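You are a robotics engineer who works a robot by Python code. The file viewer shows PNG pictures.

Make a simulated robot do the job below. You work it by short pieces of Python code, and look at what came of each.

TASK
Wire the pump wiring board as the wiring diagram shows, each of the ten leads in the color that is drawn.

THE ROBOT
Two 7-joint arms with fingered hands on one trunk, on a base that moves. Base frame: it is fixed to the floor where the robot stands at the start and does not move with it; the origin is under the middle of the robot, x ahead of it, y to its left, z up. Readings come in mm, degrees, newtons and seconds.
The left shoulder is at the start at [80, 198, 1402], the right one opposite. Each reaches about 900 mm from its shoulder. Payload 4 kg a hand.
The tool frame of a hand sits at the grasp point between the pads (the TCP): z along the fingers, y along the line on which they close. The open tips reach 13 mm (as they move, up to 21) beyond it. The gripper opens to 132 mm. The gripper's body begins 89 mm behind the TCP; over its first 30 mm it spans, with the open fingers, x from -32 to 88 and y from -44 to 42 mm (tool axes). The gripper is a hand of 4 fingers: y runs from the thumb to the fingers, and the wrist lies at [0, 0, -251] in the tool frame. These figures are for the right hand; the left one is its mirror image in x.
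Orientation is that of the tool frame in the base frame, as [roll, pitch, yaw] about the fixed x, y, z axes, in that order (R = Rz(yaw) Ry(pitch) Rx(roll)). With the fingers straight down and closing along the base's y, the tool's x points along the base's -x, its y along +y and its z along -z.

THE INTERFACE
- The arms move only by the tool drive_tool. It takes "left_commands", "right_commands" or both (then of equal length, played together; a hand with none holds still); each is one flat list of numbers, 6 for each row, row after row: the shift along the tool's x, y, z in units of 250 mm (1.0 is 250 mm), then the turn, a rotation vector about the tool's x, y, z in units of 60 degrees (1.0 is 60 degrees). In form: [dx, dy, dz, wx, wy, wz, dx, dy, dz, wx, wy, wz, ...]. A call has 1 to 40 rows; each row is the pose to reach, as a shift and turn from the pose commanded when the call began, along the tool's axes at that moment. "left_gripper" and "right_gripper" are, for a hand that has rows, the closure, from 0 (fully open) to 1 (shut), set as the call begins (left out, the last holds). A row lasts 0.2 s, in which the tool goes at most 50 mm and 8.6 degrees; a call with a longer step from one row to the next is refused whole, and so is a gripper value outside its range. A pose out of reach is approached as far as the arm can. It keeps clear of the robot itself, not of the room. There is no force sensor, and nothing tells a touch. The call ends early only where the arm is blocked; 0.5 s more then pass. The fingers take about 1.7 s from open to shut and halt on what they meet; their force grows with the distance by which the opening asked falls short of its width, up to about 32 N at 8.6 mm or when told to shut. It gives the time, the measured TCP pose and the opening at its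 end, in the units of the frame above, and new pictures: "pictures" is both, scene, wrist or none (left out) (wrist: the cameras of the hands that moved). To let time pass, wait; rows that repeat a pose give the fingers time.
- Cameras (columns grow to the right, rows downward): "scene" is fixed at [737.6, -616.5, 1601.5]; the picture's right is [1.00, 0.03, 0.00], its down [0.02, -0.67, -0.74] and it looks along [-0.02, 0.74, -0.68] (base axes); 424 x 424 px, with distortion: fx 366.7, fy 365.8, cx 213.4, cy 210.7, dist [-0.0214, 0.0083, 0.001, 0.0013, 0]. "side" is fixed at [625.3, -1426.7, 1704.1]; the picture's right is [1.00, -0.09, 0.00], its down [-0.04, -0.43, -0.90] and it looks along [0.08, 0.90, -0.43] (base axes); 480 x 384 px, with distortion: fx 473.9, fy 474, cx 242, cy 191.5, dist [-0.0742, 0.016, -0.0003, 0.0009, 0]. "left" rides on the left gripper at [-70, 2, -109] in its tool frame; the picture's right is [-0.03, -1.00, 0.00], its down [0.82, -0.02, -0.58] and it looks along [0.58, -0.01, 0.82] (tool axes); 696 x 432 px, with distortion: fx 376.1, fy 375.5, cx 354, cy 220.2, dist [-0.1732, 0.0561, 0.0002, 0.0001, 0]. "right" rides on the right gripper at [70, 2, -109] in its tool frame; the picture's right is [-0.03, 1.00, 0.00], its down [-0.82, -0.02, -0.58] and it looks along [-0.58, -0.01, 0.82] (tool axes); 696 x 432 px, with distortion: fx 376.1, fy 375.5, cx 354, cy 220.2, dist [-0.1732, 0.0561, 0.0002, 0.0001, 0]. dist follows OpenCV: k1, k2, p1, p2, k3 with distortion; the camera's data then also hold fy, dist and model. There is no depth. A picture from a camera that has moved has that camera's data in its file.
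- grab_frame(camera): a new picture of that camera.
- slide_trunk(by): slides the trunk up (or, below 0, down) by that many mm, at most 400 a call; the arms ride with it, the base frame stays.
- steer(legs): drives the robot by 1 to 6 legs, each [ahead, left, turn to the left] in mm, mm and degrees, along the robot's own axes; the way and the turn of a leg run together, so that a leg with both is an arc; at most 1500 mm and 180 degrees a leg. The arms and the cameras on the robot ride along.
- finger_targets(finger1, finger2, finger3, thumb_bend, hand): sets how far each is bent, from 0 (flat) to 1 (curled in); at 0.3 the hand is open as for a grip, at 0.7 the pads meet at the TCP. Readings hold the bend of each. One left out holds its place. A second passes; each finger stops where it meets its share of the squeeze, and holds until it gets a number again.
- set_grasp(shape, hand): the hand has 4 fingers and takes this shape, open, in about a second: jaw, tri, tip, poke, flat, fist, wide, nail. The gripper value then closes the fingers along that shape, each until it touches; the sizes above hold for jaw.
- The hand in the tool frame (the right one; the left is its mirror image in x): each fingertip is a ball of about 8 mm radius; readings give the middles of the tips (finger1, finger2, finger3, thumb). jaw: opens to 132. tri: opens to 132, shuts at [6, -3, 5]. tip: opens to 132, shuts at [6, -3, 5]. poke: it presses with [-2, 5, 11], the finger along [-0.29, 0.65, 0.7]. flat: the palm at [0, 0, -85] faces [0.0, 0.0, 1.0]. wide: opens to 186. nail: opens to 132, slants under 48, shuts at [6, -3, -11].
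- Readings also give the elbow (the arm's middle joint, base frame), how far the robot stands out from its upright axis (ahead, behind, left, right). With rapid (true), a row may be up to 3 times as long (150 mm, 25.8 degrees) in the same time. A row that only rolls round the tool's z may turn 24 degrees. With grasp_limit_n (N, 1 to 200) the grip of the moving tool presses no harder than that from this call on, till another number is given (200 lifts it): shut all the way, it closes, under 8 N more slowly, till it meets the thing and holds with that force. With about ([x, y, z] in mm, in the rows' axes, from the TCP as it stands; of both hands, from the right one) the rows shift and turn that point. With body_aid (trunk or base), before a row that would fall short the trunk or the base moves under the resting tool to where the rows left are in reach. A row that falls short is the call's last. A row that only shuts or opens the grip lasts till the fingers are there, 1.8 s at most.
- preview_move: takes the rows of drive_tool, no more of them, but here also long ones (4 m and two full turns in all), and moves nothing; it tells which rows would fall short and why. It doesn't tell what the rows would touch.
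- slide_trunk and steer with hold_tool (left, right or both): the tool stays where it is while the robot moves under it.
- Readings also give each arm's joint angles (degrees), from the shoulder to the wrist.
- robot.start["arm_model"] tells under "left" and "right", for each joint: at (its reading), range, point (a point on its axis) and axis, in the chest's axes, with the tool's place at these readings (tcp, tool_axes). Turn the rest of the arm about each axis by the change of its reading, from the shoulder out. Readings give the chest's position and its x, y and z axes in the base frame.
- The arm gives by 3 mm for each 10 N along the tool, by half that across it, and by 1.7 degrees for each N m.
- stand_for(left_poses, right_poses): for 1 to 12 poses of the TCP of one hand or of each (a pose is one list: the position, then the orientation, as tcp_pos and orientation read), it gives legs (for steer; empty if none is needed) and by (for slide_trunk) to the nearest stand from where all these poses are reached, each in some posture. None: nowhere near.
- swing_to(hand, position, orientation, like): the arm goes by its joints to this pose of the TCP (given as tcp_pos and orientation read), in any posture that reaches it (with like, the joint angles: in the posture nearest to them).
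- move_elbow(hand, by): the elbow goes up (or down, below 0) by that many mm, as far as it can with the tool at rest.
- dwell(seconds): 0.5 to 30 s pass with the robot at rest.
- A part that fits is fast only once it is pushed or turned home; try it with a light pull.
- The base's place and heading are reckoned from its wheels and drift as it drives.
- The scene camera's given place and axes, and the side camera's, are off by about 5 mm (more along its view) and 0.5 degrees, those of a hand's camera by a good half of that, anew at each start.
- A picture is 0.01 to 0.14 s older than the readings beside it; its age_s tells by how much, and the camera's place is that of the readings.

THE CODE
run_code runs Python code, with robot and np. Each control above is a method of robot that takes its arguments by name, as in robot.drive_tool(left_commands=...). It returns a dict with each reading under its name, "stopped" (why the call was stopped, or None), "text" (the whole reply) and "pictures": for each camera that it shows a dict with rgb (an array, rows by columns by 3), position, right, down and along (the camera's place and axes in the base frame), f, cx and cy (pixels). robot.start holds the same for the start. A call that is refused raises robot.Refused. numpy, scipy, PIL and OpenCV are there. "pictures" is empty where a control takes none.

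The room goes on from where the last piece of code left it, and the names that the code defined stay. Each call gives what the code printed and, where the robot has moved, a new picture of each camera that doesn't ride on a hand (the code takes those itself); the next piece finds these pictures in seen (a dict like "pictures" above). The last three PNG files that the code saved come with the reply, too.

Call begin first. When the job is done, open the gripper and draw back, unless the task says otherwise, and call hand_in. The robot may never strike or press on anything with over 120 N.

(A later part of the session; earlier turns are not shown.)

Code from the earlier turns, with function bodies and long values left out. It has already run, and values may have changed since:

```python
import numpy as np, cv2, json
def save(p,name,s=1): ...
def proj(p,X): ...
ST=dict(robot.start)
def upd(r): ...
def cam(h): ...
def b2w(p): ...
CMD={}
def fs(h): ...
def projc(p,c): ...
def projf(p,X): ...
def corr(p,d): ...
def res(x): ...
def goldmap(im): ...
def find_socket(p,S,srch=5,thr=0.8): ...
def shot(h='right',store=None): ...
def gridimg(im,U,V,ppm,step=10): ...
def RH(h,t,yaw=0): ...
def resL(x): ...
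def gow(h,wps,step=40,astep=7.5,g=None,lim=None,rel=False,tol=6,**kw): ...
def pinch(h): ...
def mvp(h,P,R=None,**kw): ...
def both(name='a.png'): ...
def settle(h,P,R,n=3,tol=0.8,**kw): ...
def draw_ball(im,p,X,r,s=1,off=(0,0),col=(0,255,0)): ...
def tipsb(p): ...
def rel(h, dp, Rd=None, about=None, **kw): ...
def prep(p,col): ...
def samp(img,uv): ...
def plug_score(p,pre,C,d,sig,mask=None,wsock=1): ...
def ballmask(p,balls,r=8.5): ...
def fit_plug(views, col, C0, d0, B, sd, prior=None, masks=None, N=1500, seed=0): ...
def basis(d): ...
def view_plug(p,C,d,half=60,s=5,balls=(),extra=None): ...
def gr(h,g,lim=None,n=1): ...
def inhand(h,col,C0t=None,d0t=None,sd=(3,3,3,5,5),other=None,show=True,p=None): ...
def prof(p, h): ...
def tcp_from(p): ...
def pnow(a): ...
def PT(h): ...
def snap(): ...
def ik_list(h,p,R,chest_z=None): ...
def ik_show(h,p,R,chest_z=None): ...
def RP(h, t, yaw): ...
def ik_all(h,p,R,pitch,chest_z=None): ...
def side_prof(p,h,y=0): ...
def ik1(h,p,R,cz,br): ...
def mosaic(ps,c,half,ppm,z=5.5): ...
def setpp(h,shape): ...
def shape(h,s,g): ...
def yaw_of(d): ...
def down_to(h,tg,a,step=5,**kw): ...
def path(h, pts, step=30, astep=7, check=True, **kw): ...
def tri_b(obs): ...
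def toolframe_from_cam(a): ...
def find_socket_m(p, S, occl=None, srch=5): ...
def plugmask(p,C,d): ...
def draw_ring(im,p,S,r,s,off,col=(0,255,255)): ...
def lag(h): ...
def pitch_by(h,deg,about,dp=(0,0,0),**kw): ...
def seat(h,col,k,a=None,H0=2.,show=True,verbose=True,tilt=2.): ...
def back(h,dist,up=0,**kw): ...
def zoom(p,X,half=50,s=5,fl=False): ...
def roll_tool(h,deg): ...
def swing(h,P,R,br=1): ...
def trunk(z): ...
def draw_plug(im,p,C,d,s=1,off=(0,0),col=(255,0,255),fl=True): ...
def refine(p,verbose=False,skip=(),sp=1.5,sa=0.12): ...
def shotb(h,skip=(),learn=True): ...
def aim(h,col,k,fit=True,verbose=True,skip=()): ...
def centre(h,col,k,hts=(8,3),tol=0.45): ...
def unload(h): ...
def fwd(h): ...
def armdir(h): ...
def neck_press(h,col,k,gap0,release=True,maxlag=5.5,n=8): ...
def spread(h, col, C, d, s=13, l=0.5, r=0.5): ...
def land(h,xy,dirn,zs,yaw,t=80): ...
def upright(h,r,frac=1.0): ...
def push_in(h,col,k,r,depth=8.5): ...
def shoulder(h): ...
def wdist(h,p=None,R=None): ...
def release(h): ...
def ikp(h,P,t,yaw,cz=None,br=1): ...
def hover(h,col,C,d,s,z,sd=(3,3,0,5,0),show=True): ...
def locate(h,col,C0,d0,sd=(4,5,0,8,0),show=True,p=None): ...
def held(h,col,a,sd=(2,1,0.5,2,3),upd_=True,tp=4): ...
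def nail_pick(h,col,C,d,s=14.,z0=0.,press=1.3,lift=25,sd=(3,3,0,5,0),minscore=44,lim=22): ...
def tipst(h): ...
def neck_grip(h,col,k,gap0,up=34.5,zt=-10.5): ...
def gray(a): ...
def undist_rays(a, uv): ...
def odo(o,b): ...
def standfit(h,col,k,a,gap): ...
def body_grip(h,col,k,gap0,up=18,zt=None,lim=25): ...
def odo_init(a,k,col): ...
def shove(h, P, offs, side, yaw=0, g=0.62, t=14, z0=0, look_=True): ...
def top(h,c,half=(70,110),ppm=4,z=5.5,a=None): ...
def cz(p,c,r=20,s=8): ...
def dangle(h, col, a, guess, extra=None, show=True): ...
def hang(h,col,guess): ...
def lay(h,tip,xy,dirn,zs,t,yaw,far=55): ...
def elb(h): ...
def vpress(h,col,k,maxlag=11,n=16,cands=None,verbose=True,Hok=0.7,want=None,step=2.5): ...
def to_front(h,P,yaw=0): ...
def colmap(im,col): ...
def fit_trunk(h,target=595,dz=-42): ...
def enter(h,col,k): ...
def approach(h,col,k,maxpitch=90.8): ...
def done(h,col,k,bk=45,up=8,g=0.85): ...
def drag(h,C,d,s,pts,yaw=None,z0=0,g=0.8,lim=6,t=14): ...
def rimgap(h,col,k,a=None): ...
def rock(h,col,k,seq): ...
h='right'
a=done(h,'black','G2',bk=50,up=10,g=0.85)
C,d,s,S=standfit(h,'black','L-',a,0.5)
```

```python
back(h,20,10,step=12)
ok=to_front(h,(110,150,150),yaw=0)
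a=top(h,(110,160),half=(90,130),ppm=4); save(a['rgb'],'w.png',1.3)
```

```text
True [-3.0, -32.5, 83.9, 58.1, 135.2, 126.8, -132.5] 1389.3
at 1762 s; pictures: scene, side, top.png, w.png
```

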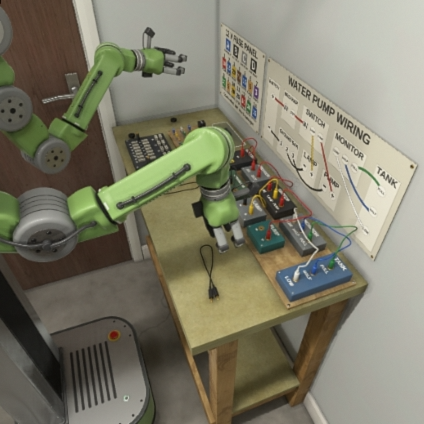

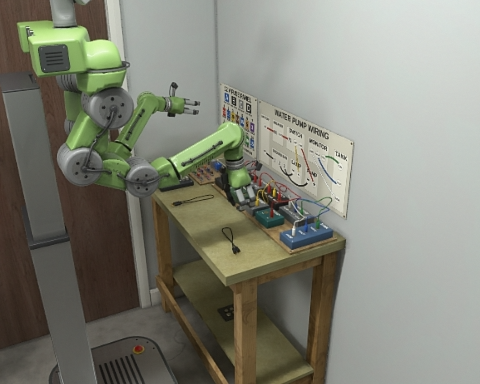

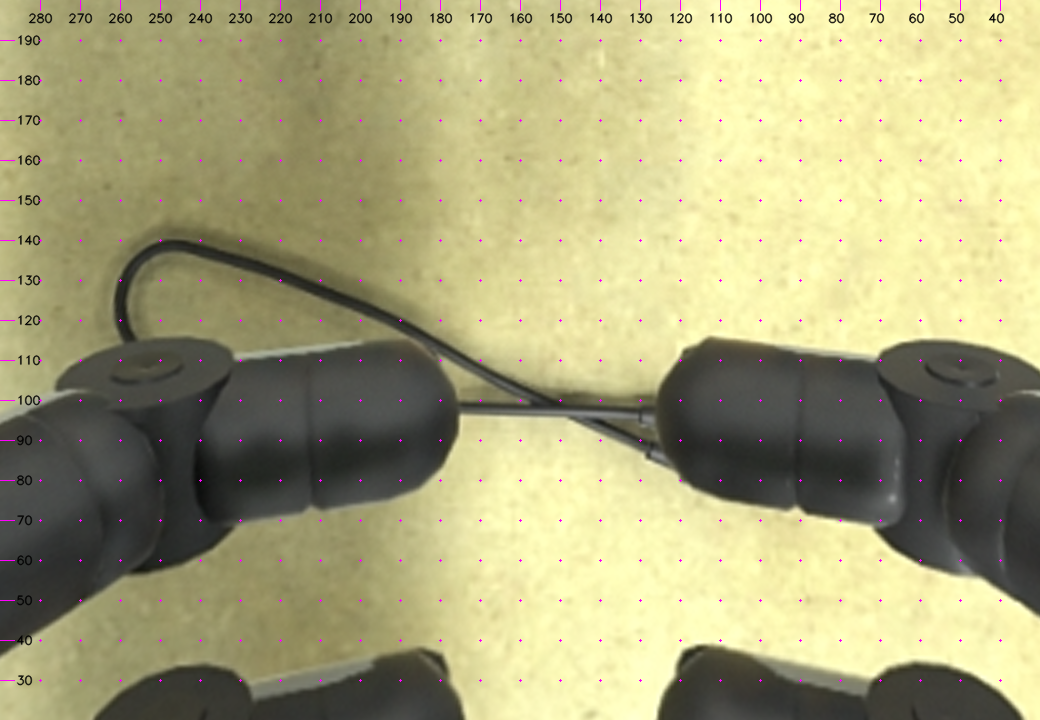

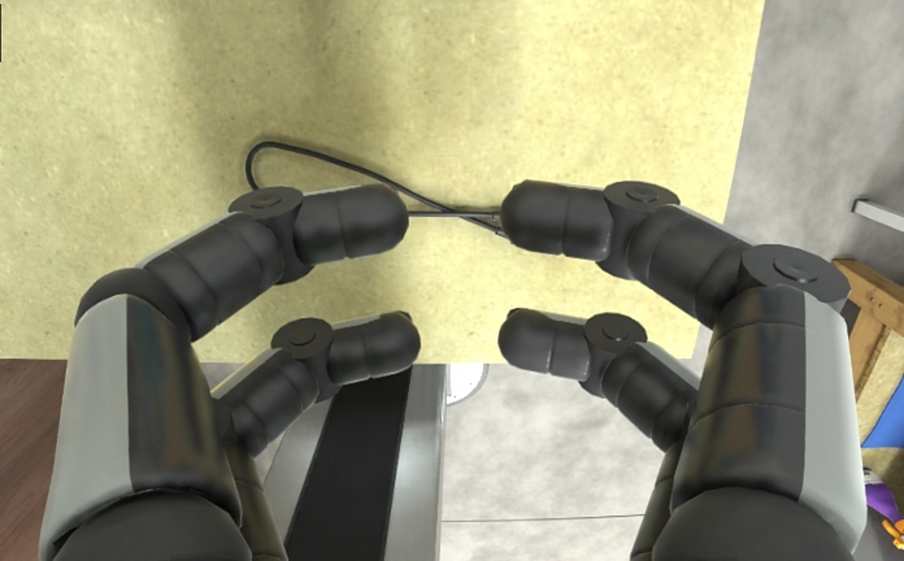

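```python
path(h,[((65,130,110),12,0)],step=25)
a=top(h,(105,160),half=(60,120),ppm=4.5); save(a['rgb'],'w.png',1.3); print(ST[h+'_joint angles'])
```

```text
[-0.7, -46.6, 78.6, 74.1, 141.6, 115.1, -128.3]
at 1763 s; pictures: scene, side, top.png, w.png
```

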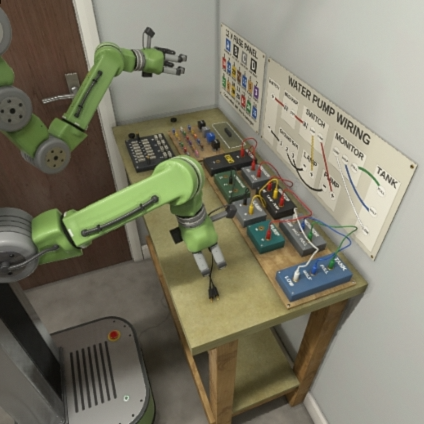

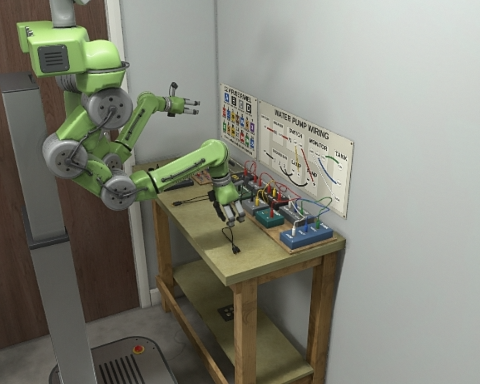

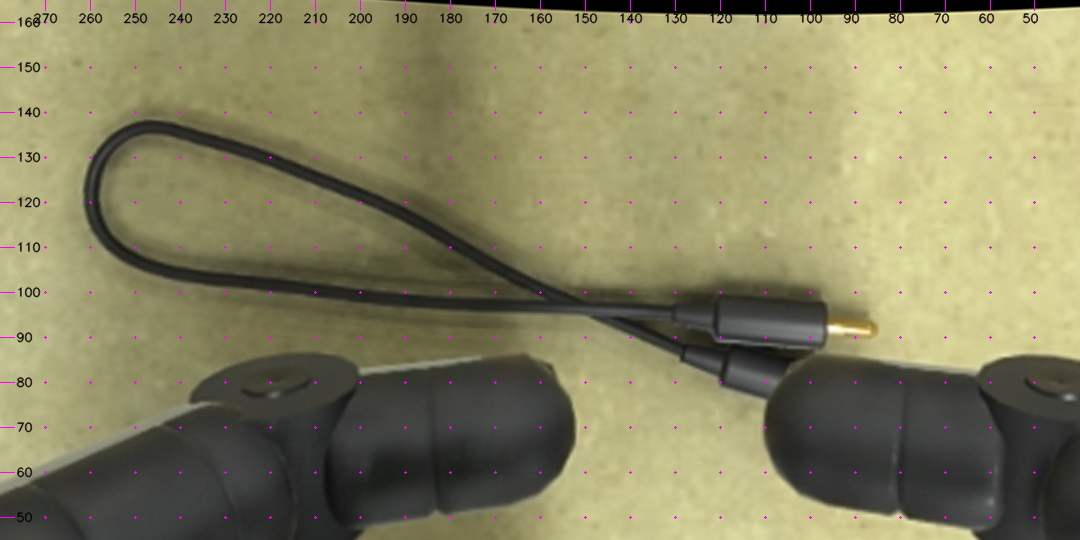

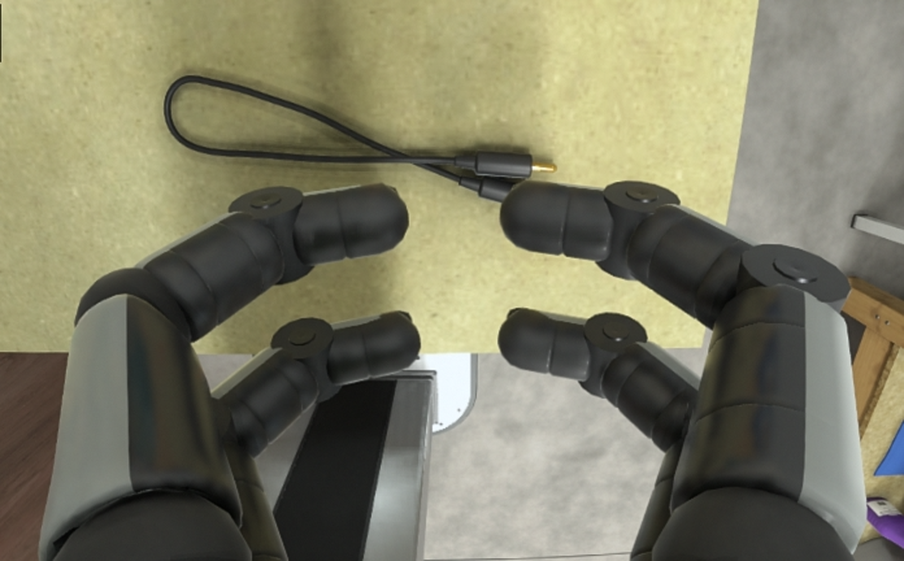

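```python
path(h,[((55,95,80),16,0)],step=25)
a=top(h,(85,110),half=(45,70),ppm=7); print(ST[h+'_joint angles'])
```

```text
[6.6, -49.6, 72.3, 79.2, 149.5, 104.0, -129.7]
at 1764 s; pictures: scene, side, top.png
```

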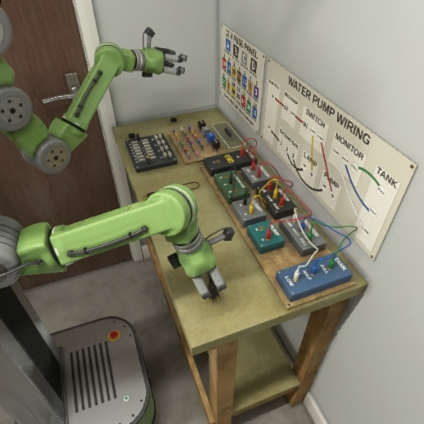

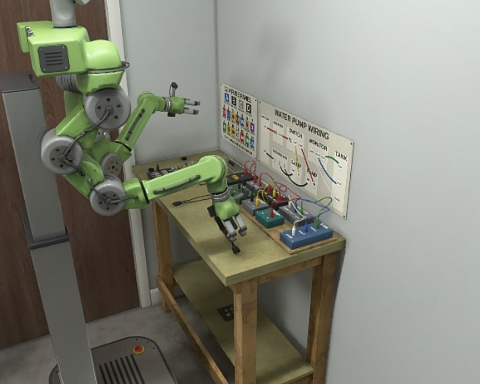

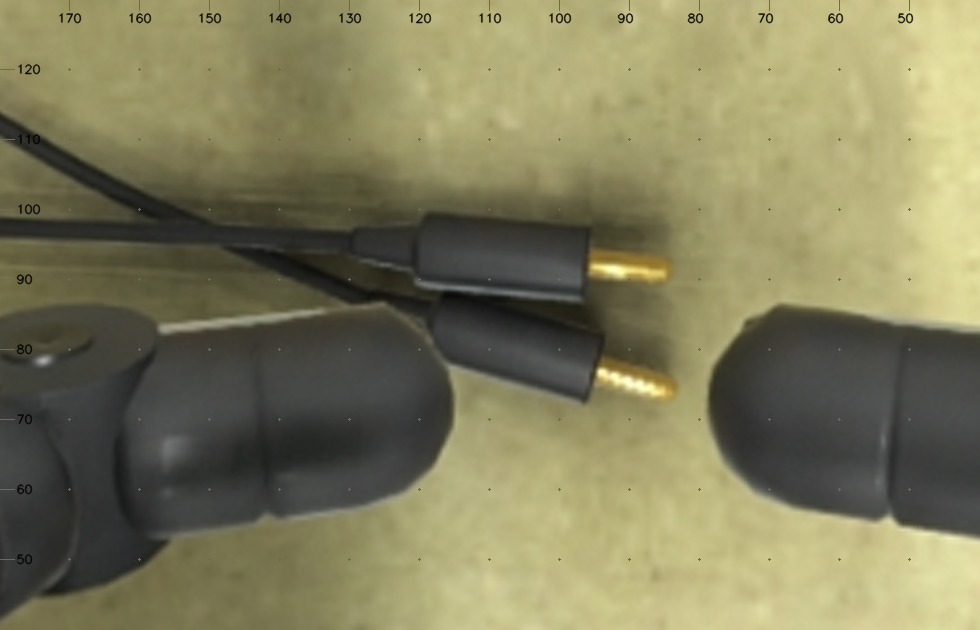

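```python
d=shove(h,(83.5,84.5),[(-8,2),(-20,9),(-32,22)],'L',yaw=0,g=0.62,t=20)
a=top(h,(75,125),half=(55,80),ppm=6,a=d)
```

```text
at 1775 s; pictures: scene, side, shove.png, top.png
```

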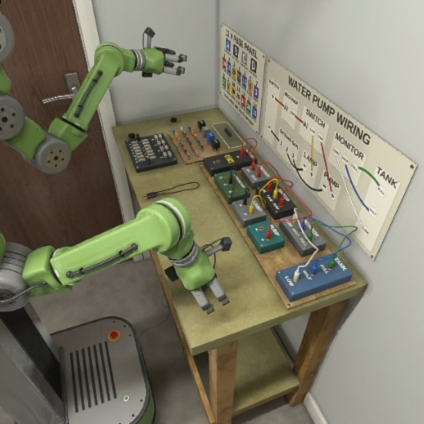

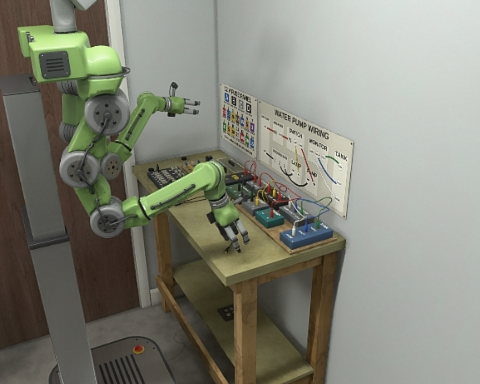

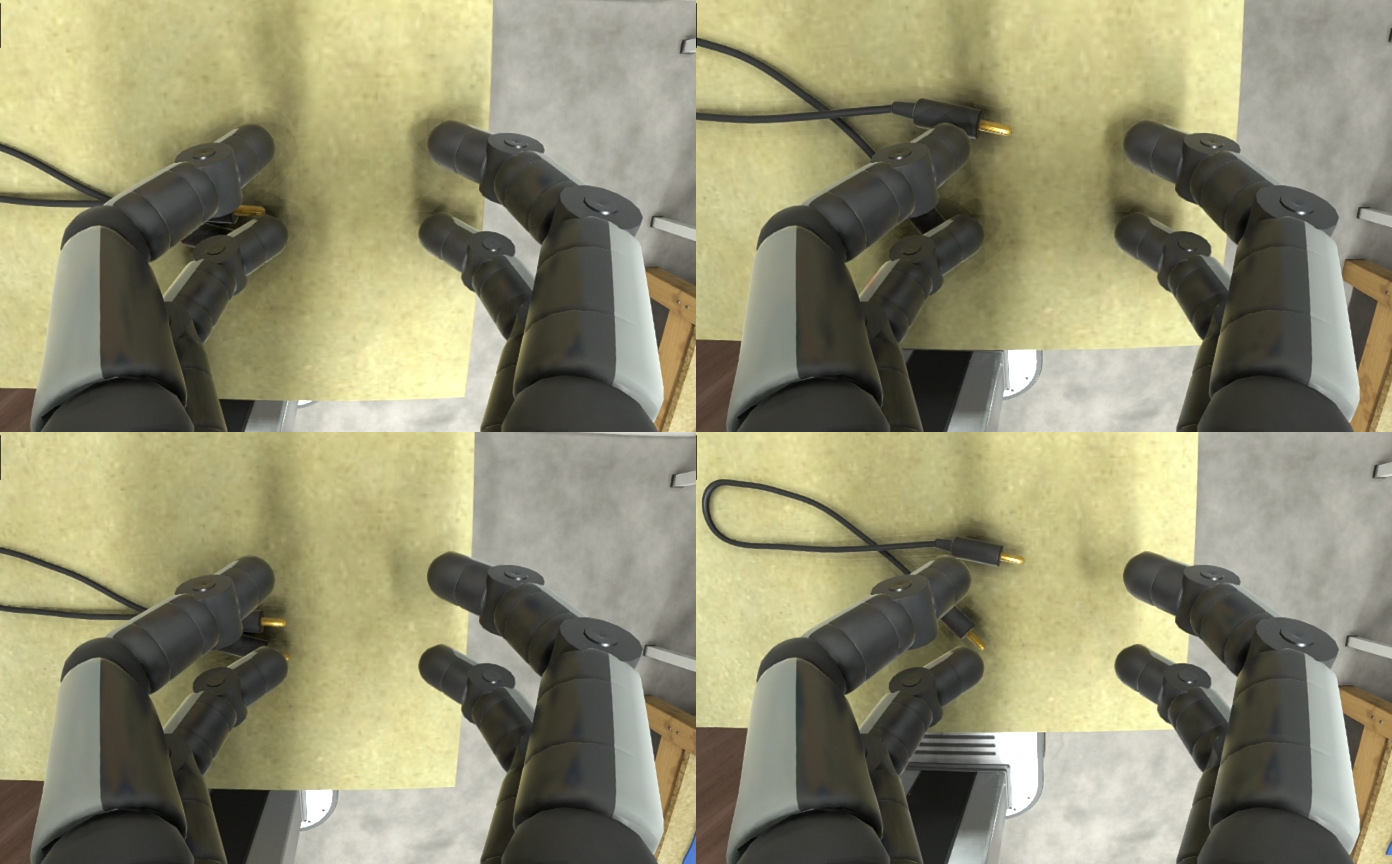

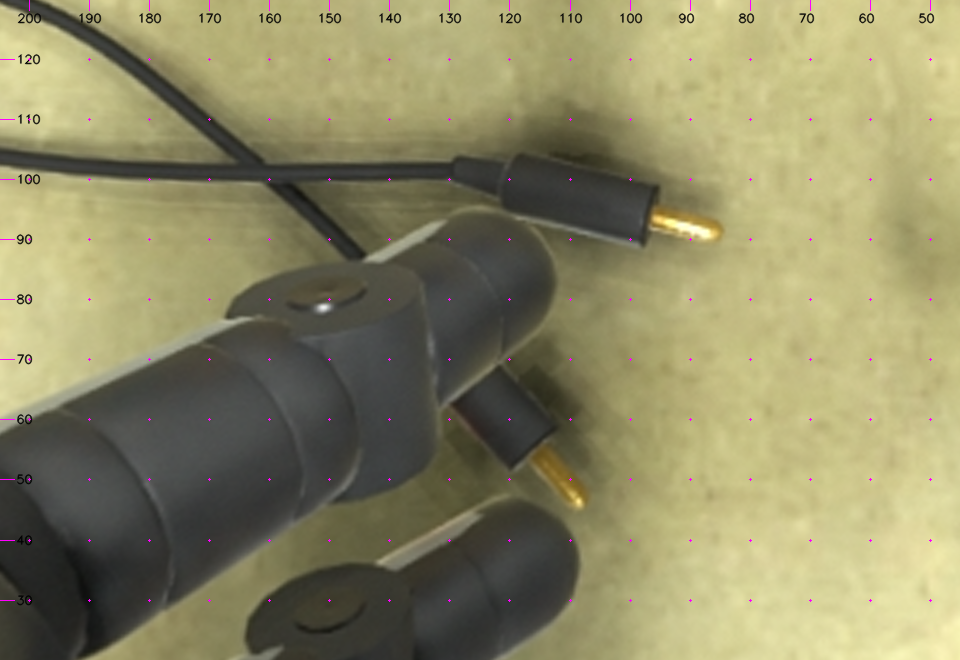

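```python
e=drag(h,(55,116),(-0.76,-0.65),14,[(55,135,30),(44,152,14),(36,166,4)],yaw=38,g=0.84,t=18)
a=top(h,(70,160),half=(60,90),ppm=5.5,a=e); print(ST[h+'_joint angles'])
```

```text
[-7.8, -38.7, 43.9, 105.5, 141.7, 113.4, -124.6]
at 1788 s; pictures: scene, side, drag.png, top.png
```

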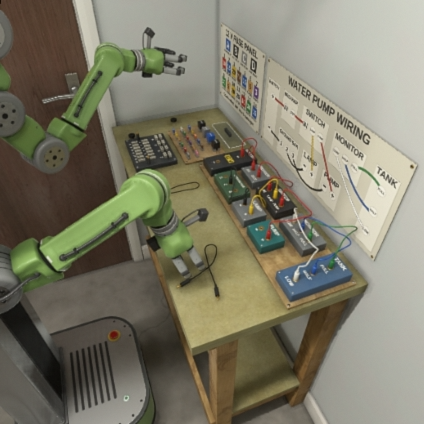

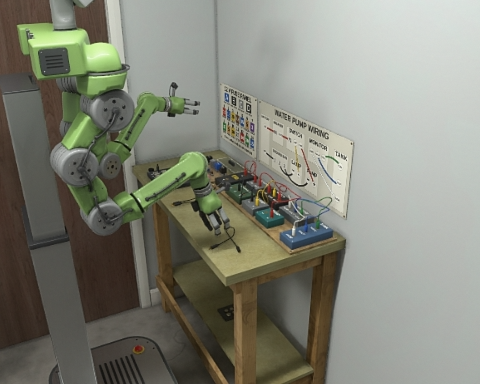

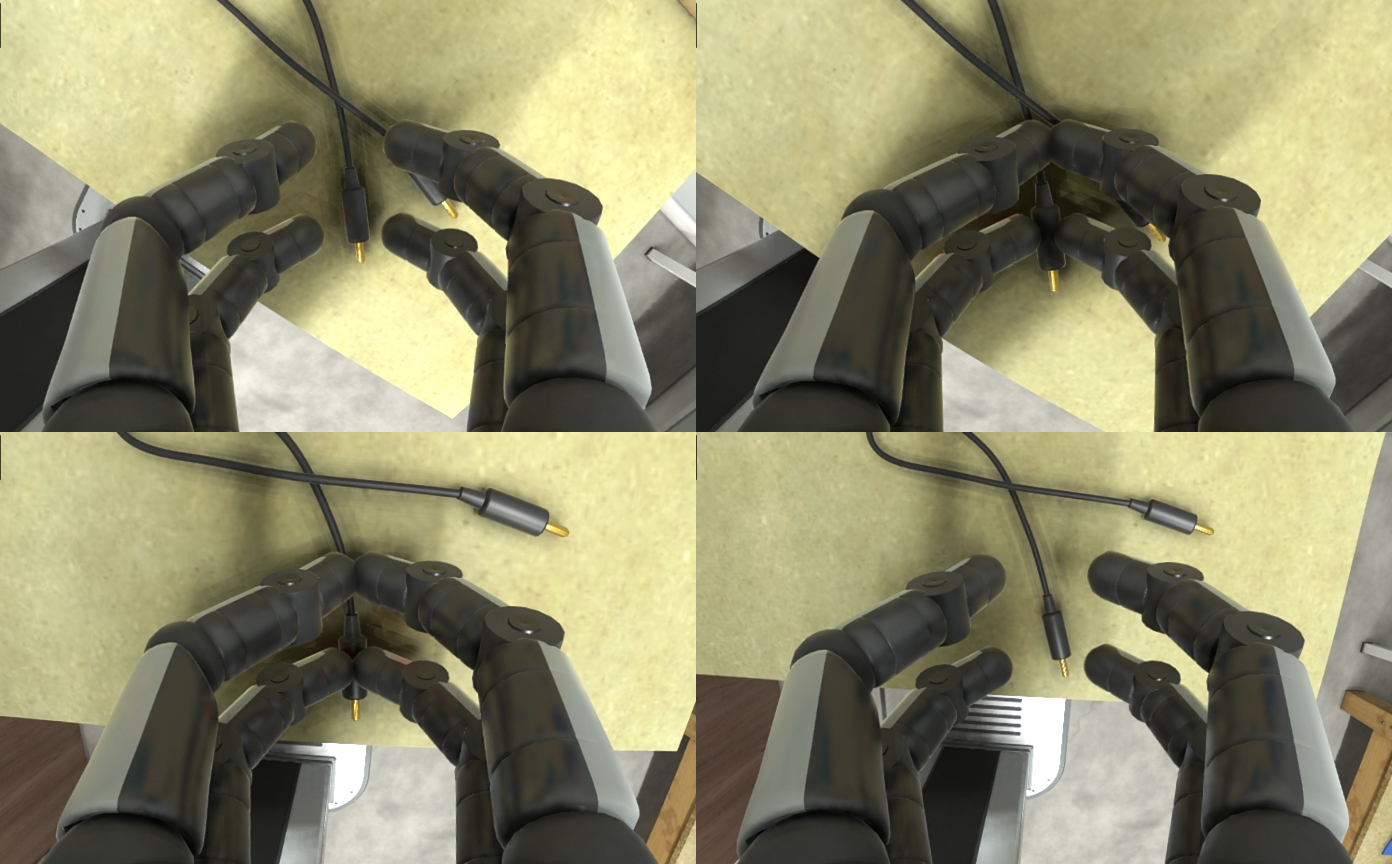

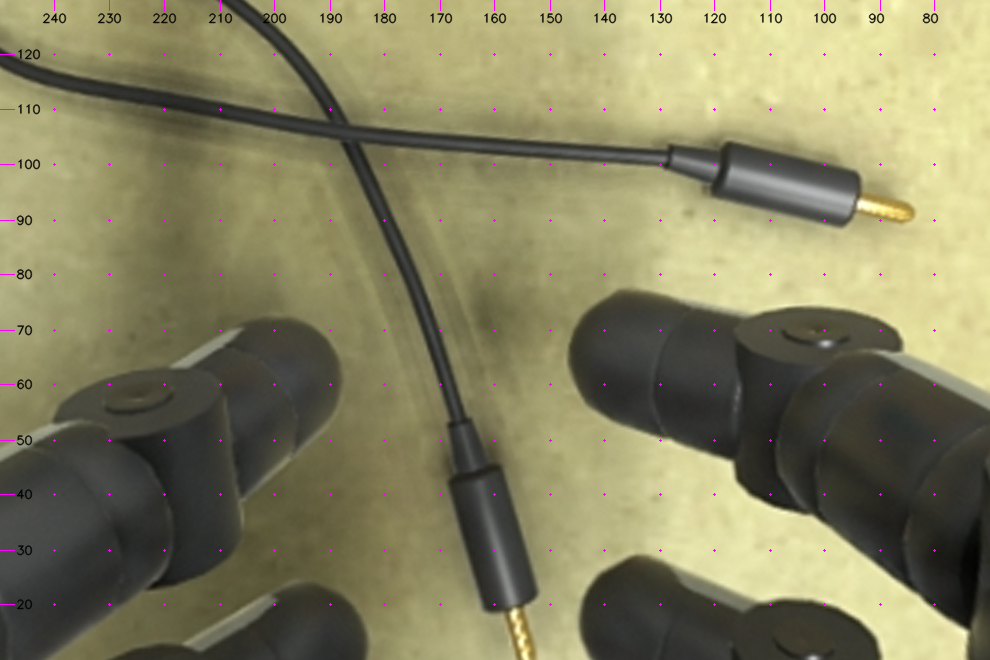

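```python
shape(h,'nail',0.85)
nail_pick(h,'black',(19.5,157,0),(-0.97,-0.26,0),s=16.3,minscore=28); print(ST[h+'_joint angles'])
```

```text
plug [ 20.08 159.23   5.5 ] yaw 16 score 45.3
down [ 35.92 163.31   8.96] target [ 35.77 163.64   8.5 ]
[0.76, 0.74, 0.74, 0.84] [[18.5, 4.8, -10.4], [-18.7, 10.3, -11.7], [-17.7, -10.3, -11.4], [19.4, -7.0, -9.7]] 0.0
held [-34.49   0.25  -7.02] [ 1.05 -7.18] score 50
[-7.3, -26.8, 48.3, 81.5, 133.2, 129.4, -144.7]
at 1798 s; pictures: scene, side, loc.png
```

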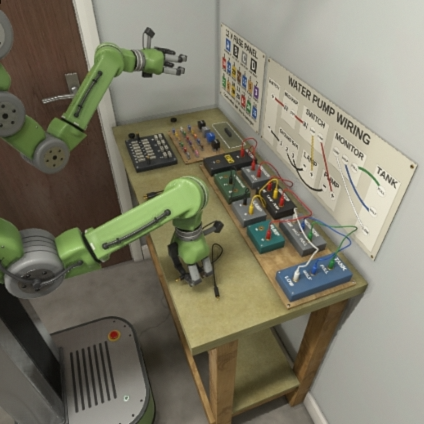

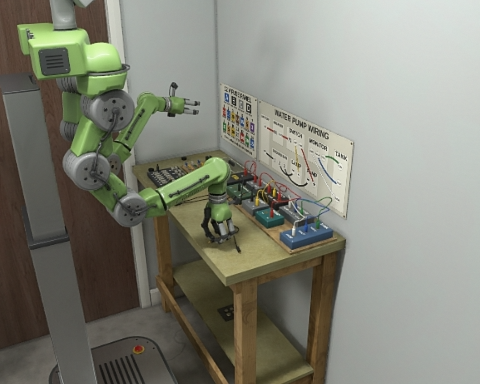

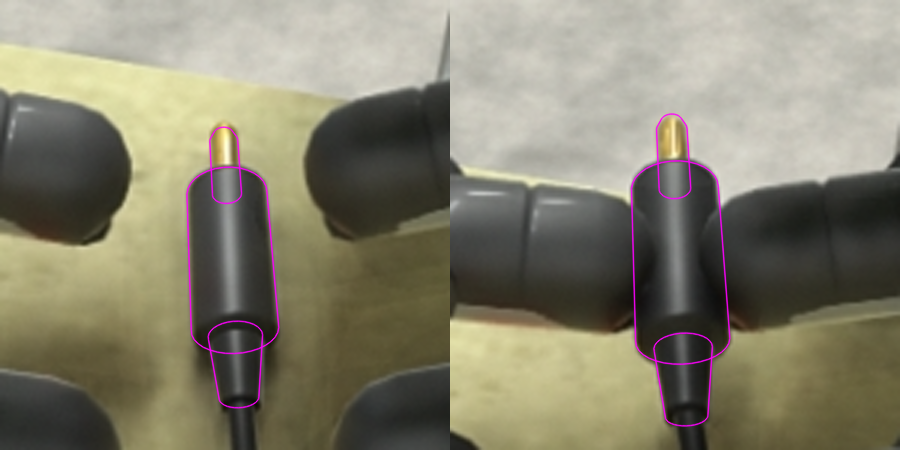

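```python
ok=path(h,[((70,185,110),12,0),((100,215,200),35,-18)],step=18); a=shot(h); save(a['rgb'],'w0.png',1.0); s1=cam('scene')
ok=ok and path(h,[((100,270,290),60,-12),((90,350,320),75,5)],step=18); upd(robot.dwell(seconds=1.5))
a=shot(h); save(a['rgb'],'w.png',1.0); print(ok,ST[h+'_joint angles'],elb(h),wdist(h),ST['chest position'])
```

```text
True [-57.4, -30.6, 42.1, 118.4, 101.8, 86.8, -76.4] [-279.72  117.    230.1 ] 276.8228795784556 [231.6, -66.8, 1383.1]
at 1806 s; pictures: scene, side, w0.png, w.png
```

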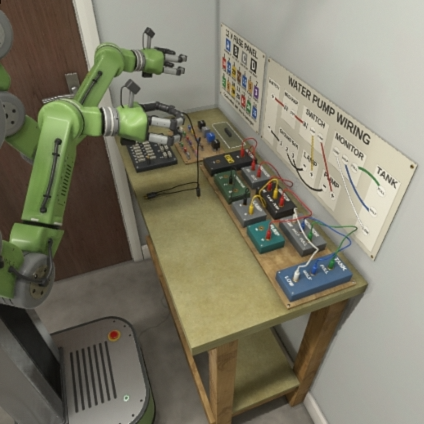

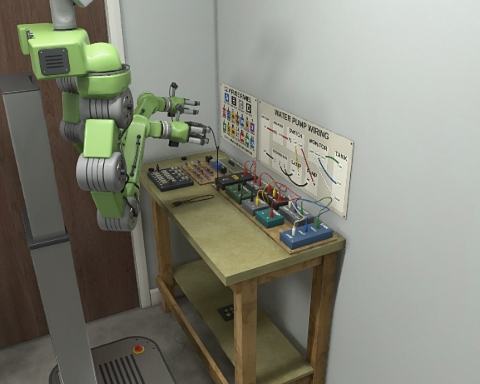

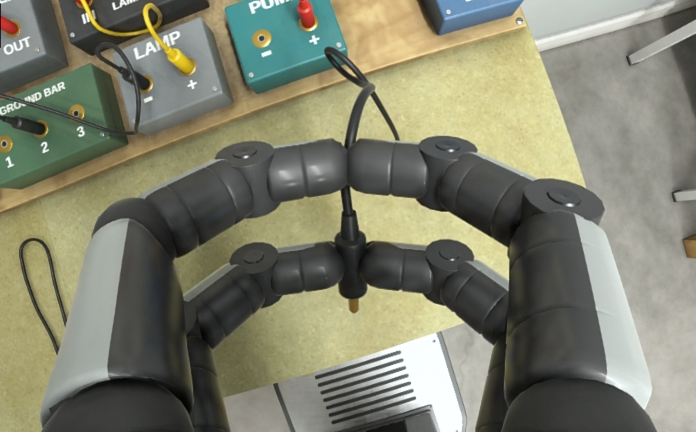

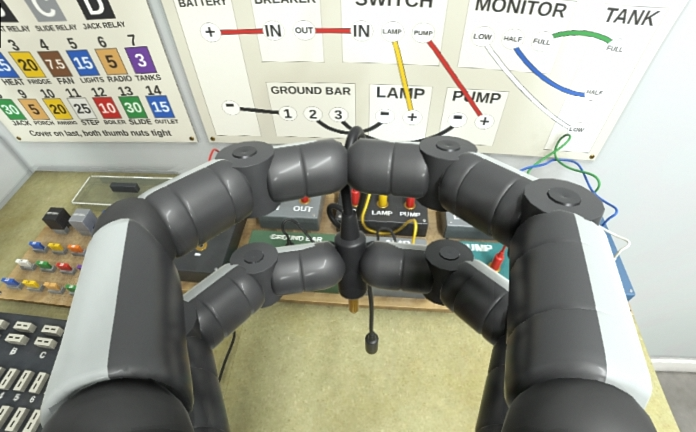

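```python
s1=cam('scene'); s2=cam('side'); l=cam('left')
i1=cv2.resize(s1['rgb'][90:210,160:230],None,fx=6,fy=6,interpolation=cv2.INTER_CUBIC)
i2=cv2.resize(s2['rgb'][105:195,185:240],None,fx=8,fy=8,interpolation=cv2.INTER_CUBIC)
i3=cv2.resize(a['rgb'][120:360,300:410],None,fx=3,fy=3,interpolation=cv2.INTER_CUBIC)
save(np.hstack([i1,i2,i3]),'z2.png')
X=hang(h,'black',(135,345,110))
```

```text
hang [140.43 338.26 140.35] [ 9.45  5.23 14.55]
at 1807 s; pictures: z2.png, z.png
```

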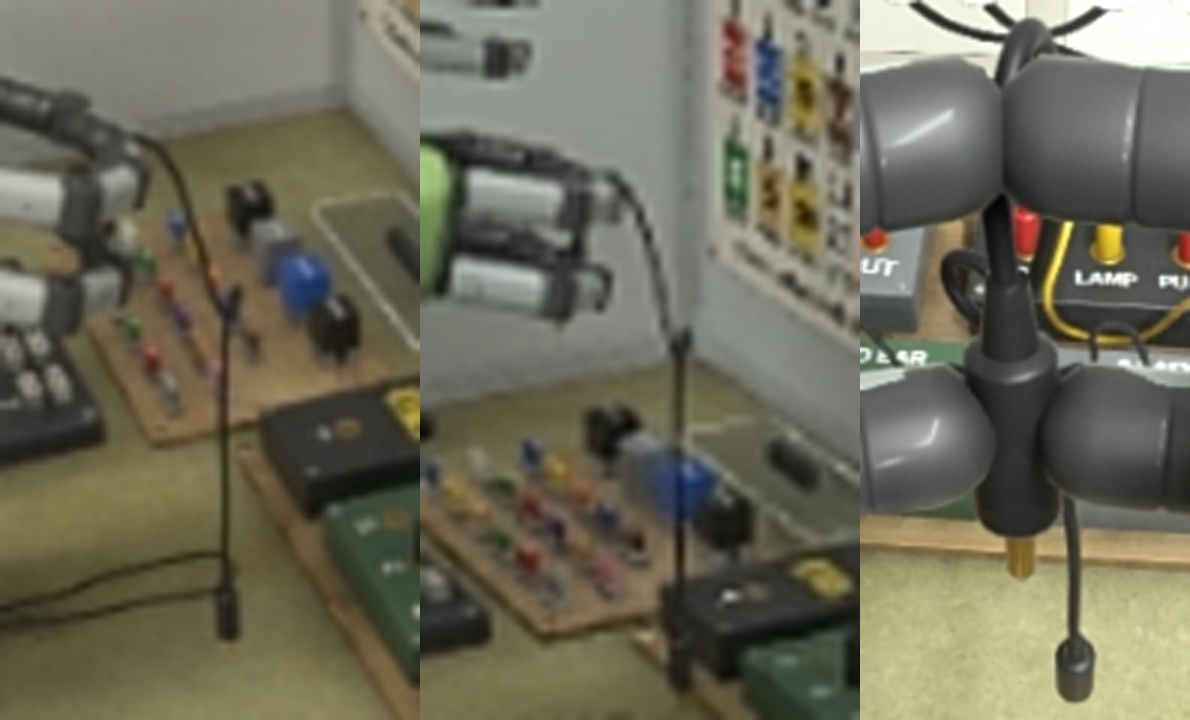

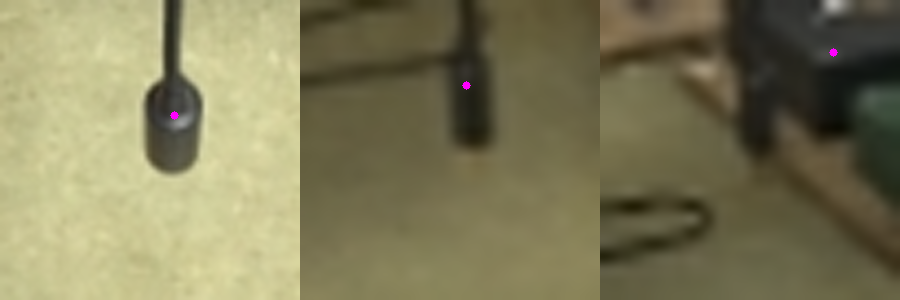

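```python
def cordview():
    a=shot(h); s1=cam('scene'); s2=cam('side'); P=b2w(pinch(h)+[30,0,-100])
    ims=[]
    for p,(w,hh,f) in [(s1,(35,60,6)),(s2,(27,45,8))]:
        x,y=np.ravel(proj(p,P)).astype(int); ims.append(cv2.resize(p['rgb'][y-hh:y+hh,x-w:x+w],None,fx=f,fy=f,interpolation=cv2.INTER_CUBIC))
    ims.append(cv2.resize(a['rgb'][120:360,290:420],None,fx=3,fy=3,interpolation=cv2.INTER_CUBIC)); save(np.hstack(ims),'z2.png'); return a
R=CMD[h][1]; up=R.T@np.array([0,0,1.]); rows=[]
for z in [30,-15,30,-15,30,-15,0]: rows+=list(up*z/250)+[0,0,0]
upd(robot.drive_tool(right_commands=[float(x) for x in rows])); upd(robot.dwell(seconds=2)); a=cordview()
```

```text
at 1811 s; pictures: scene, side, z2.png
```

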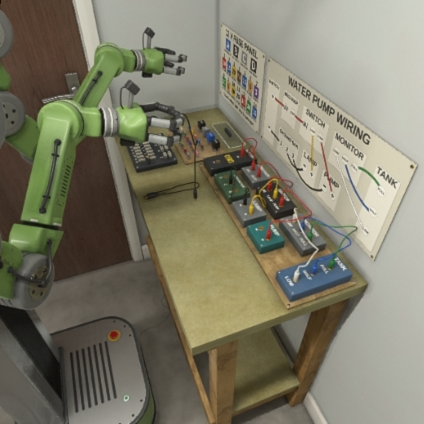

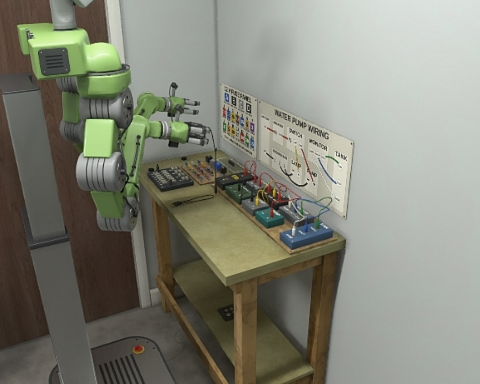

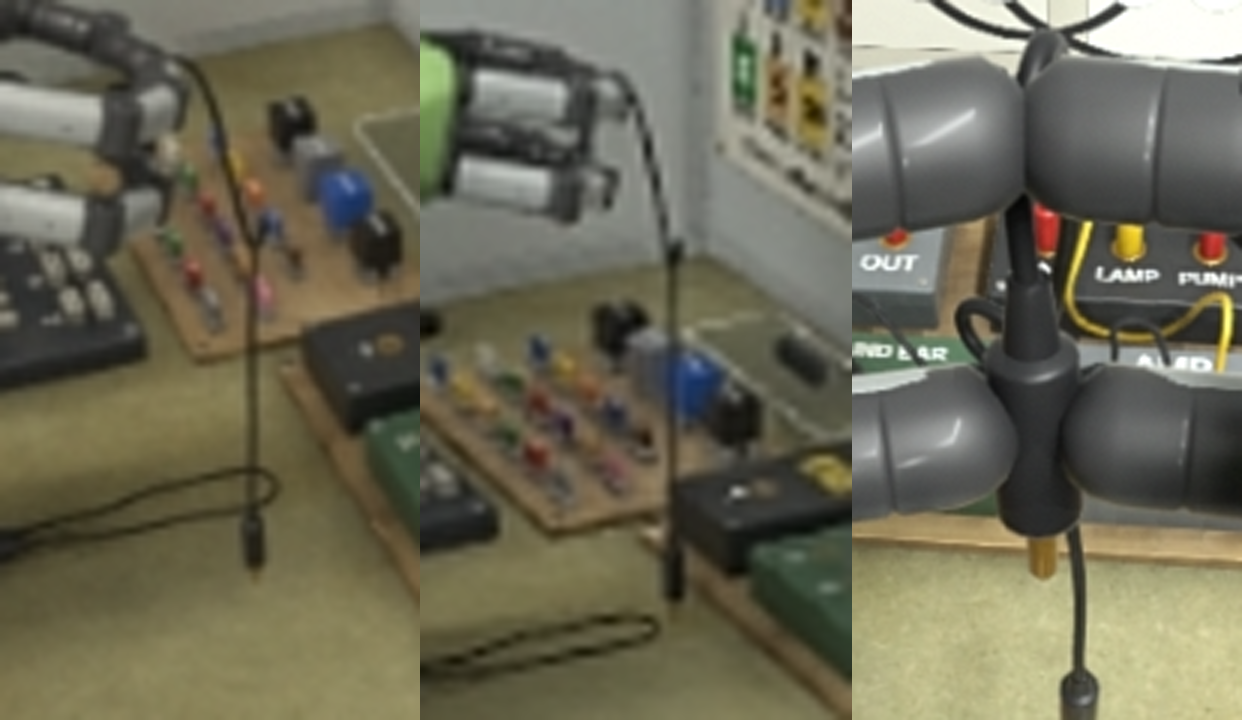

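```python
ok=path(h,[((70,345,280),65,0)],step=8); upd(robot.dwell(seconds=2)); a=cordview()
s1=cam('scene'); print(ok,ST[h+'_joint angles'],wdist(h))
X=hang(h,'black',(122,335,70))
```

```text
True [-59.4, -31.4, 45.7, 114.9, 97.7, 101.6, -79.7] 282.7271417605053
hang [120.69 338.57  85.85] [18.65  7.11 12.39]
at 1814 s; pictures: scene, side, z2.png, z.png
```

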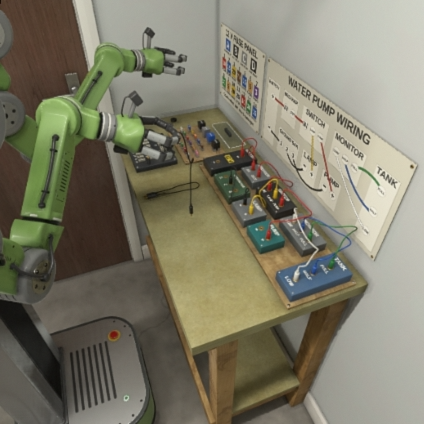

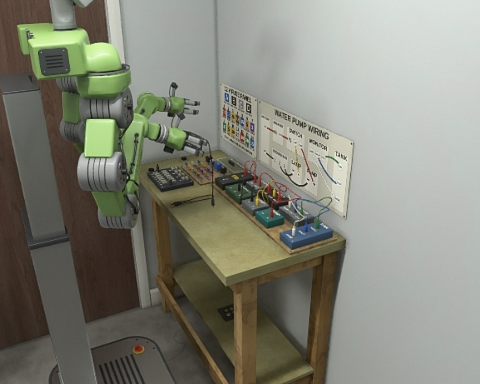

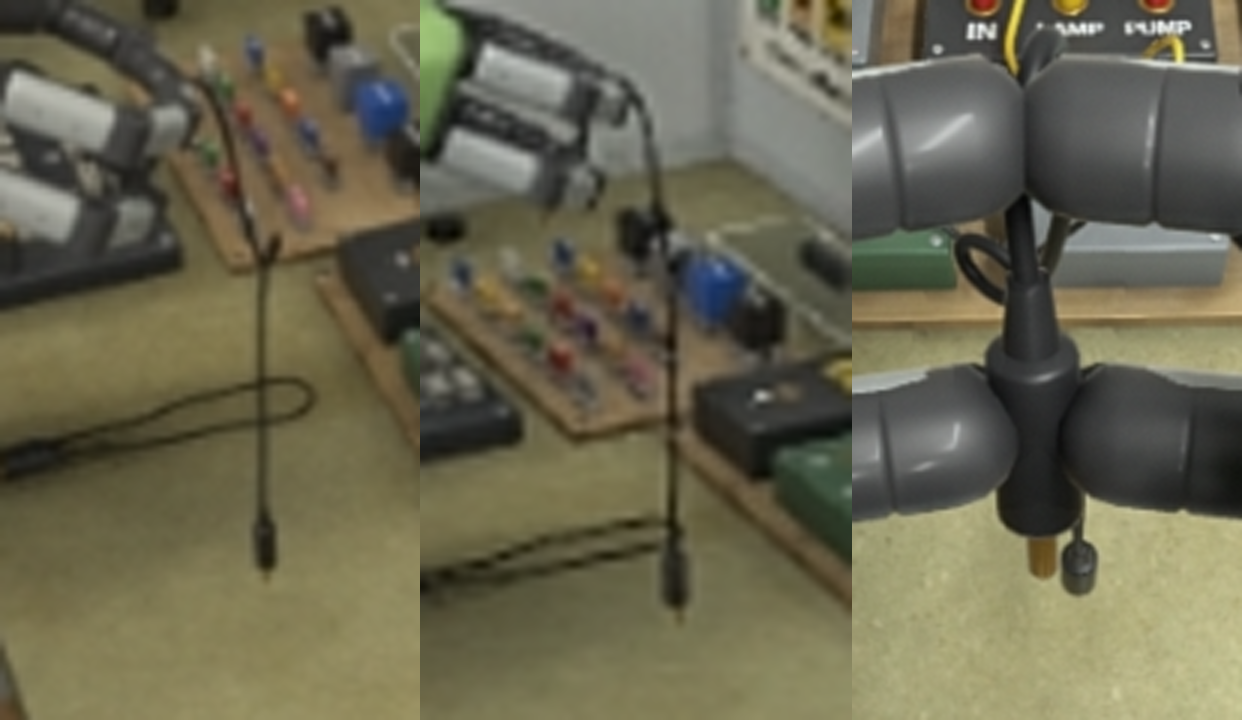

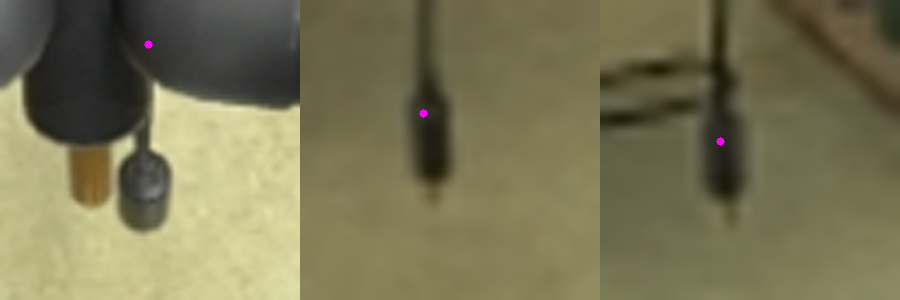

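```python
s1=cam('scene'); s2=cam('side'); g_=b2w((122,335,70))
def fromcrop(p,r,px,py):
    uv=np.ravel(proj(p,g_)); x,y=int(uv[0]),int(uv[1]); return (x-r+px*2*r/300-.5,y-r+py*2*r/300-.5)
o=[(s1,fromcrop(s1,14,133,210)),(s2,fromcrop(s2,12,131,228))]
a=shot(h); uv=np.ravel(projf(a,g_)); x,y=int(uv[0]),int(uv[1]); o.append((a,(x-34+146*68/300-.5,y-34+226*68/300-.5)))
X,e=tri_b(o); print(X,e)
ok=lay(h,X,(108,340),(1,0.15),0,65,0,far=55); print(ok,pinch(h)); a=cordview()
```

```text
[112.5  336.96  53.01] [2.45 1.56 1.07]
True [117.83 356.31 165.3 ]
at 1823 s; pictures: scene, side, land.png, z2.png
```

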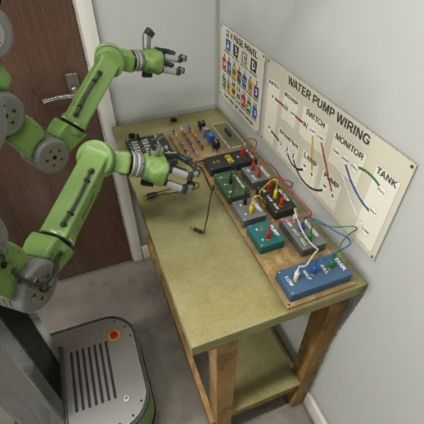

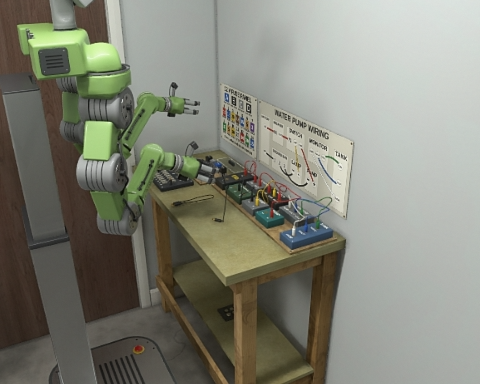

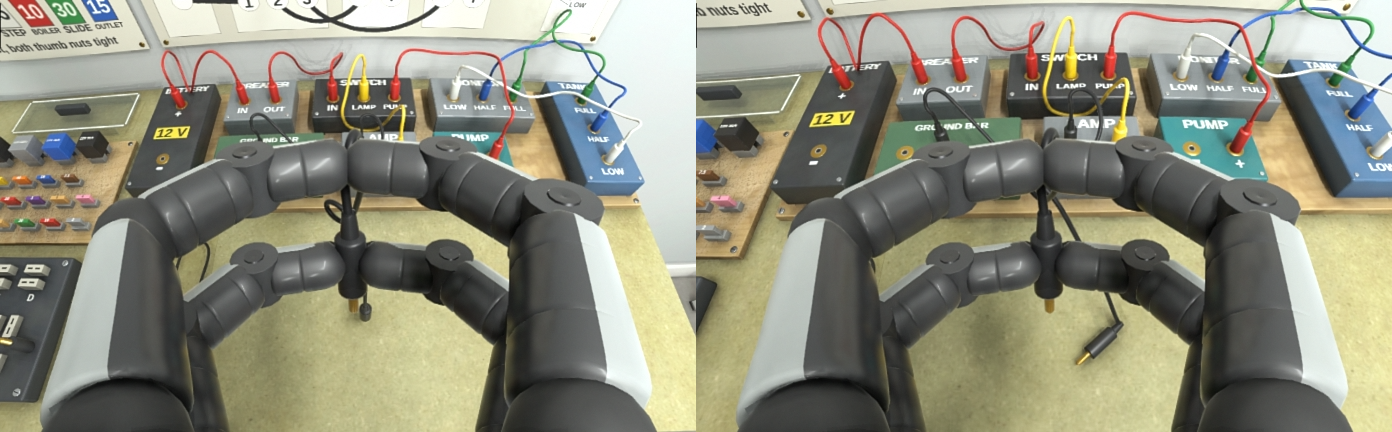

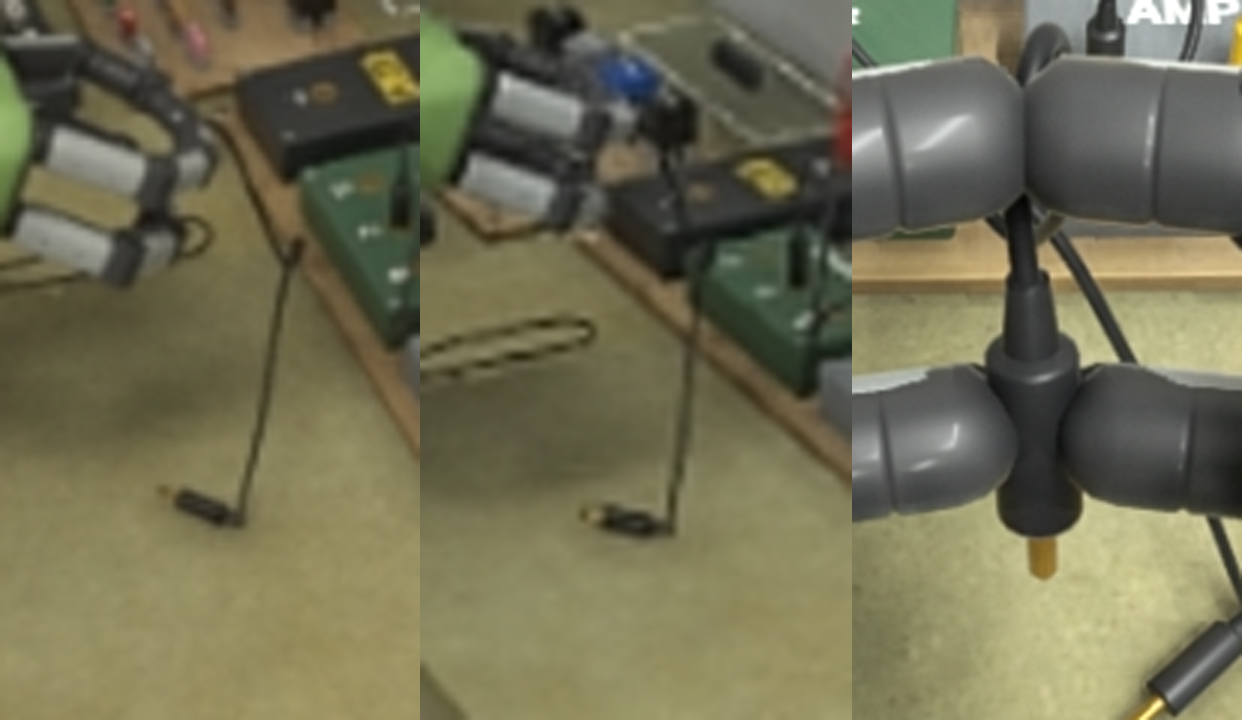

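```python
ok=path(h,[((100,370,110),45,-5)],step=8); upd(robot.dwell(seconds=1.5)); a=cordview(); save(a['rgb'],'w.png',1.4)
```

```text
at 1826 s; pictures: scene, side, z2.png, w.png
```

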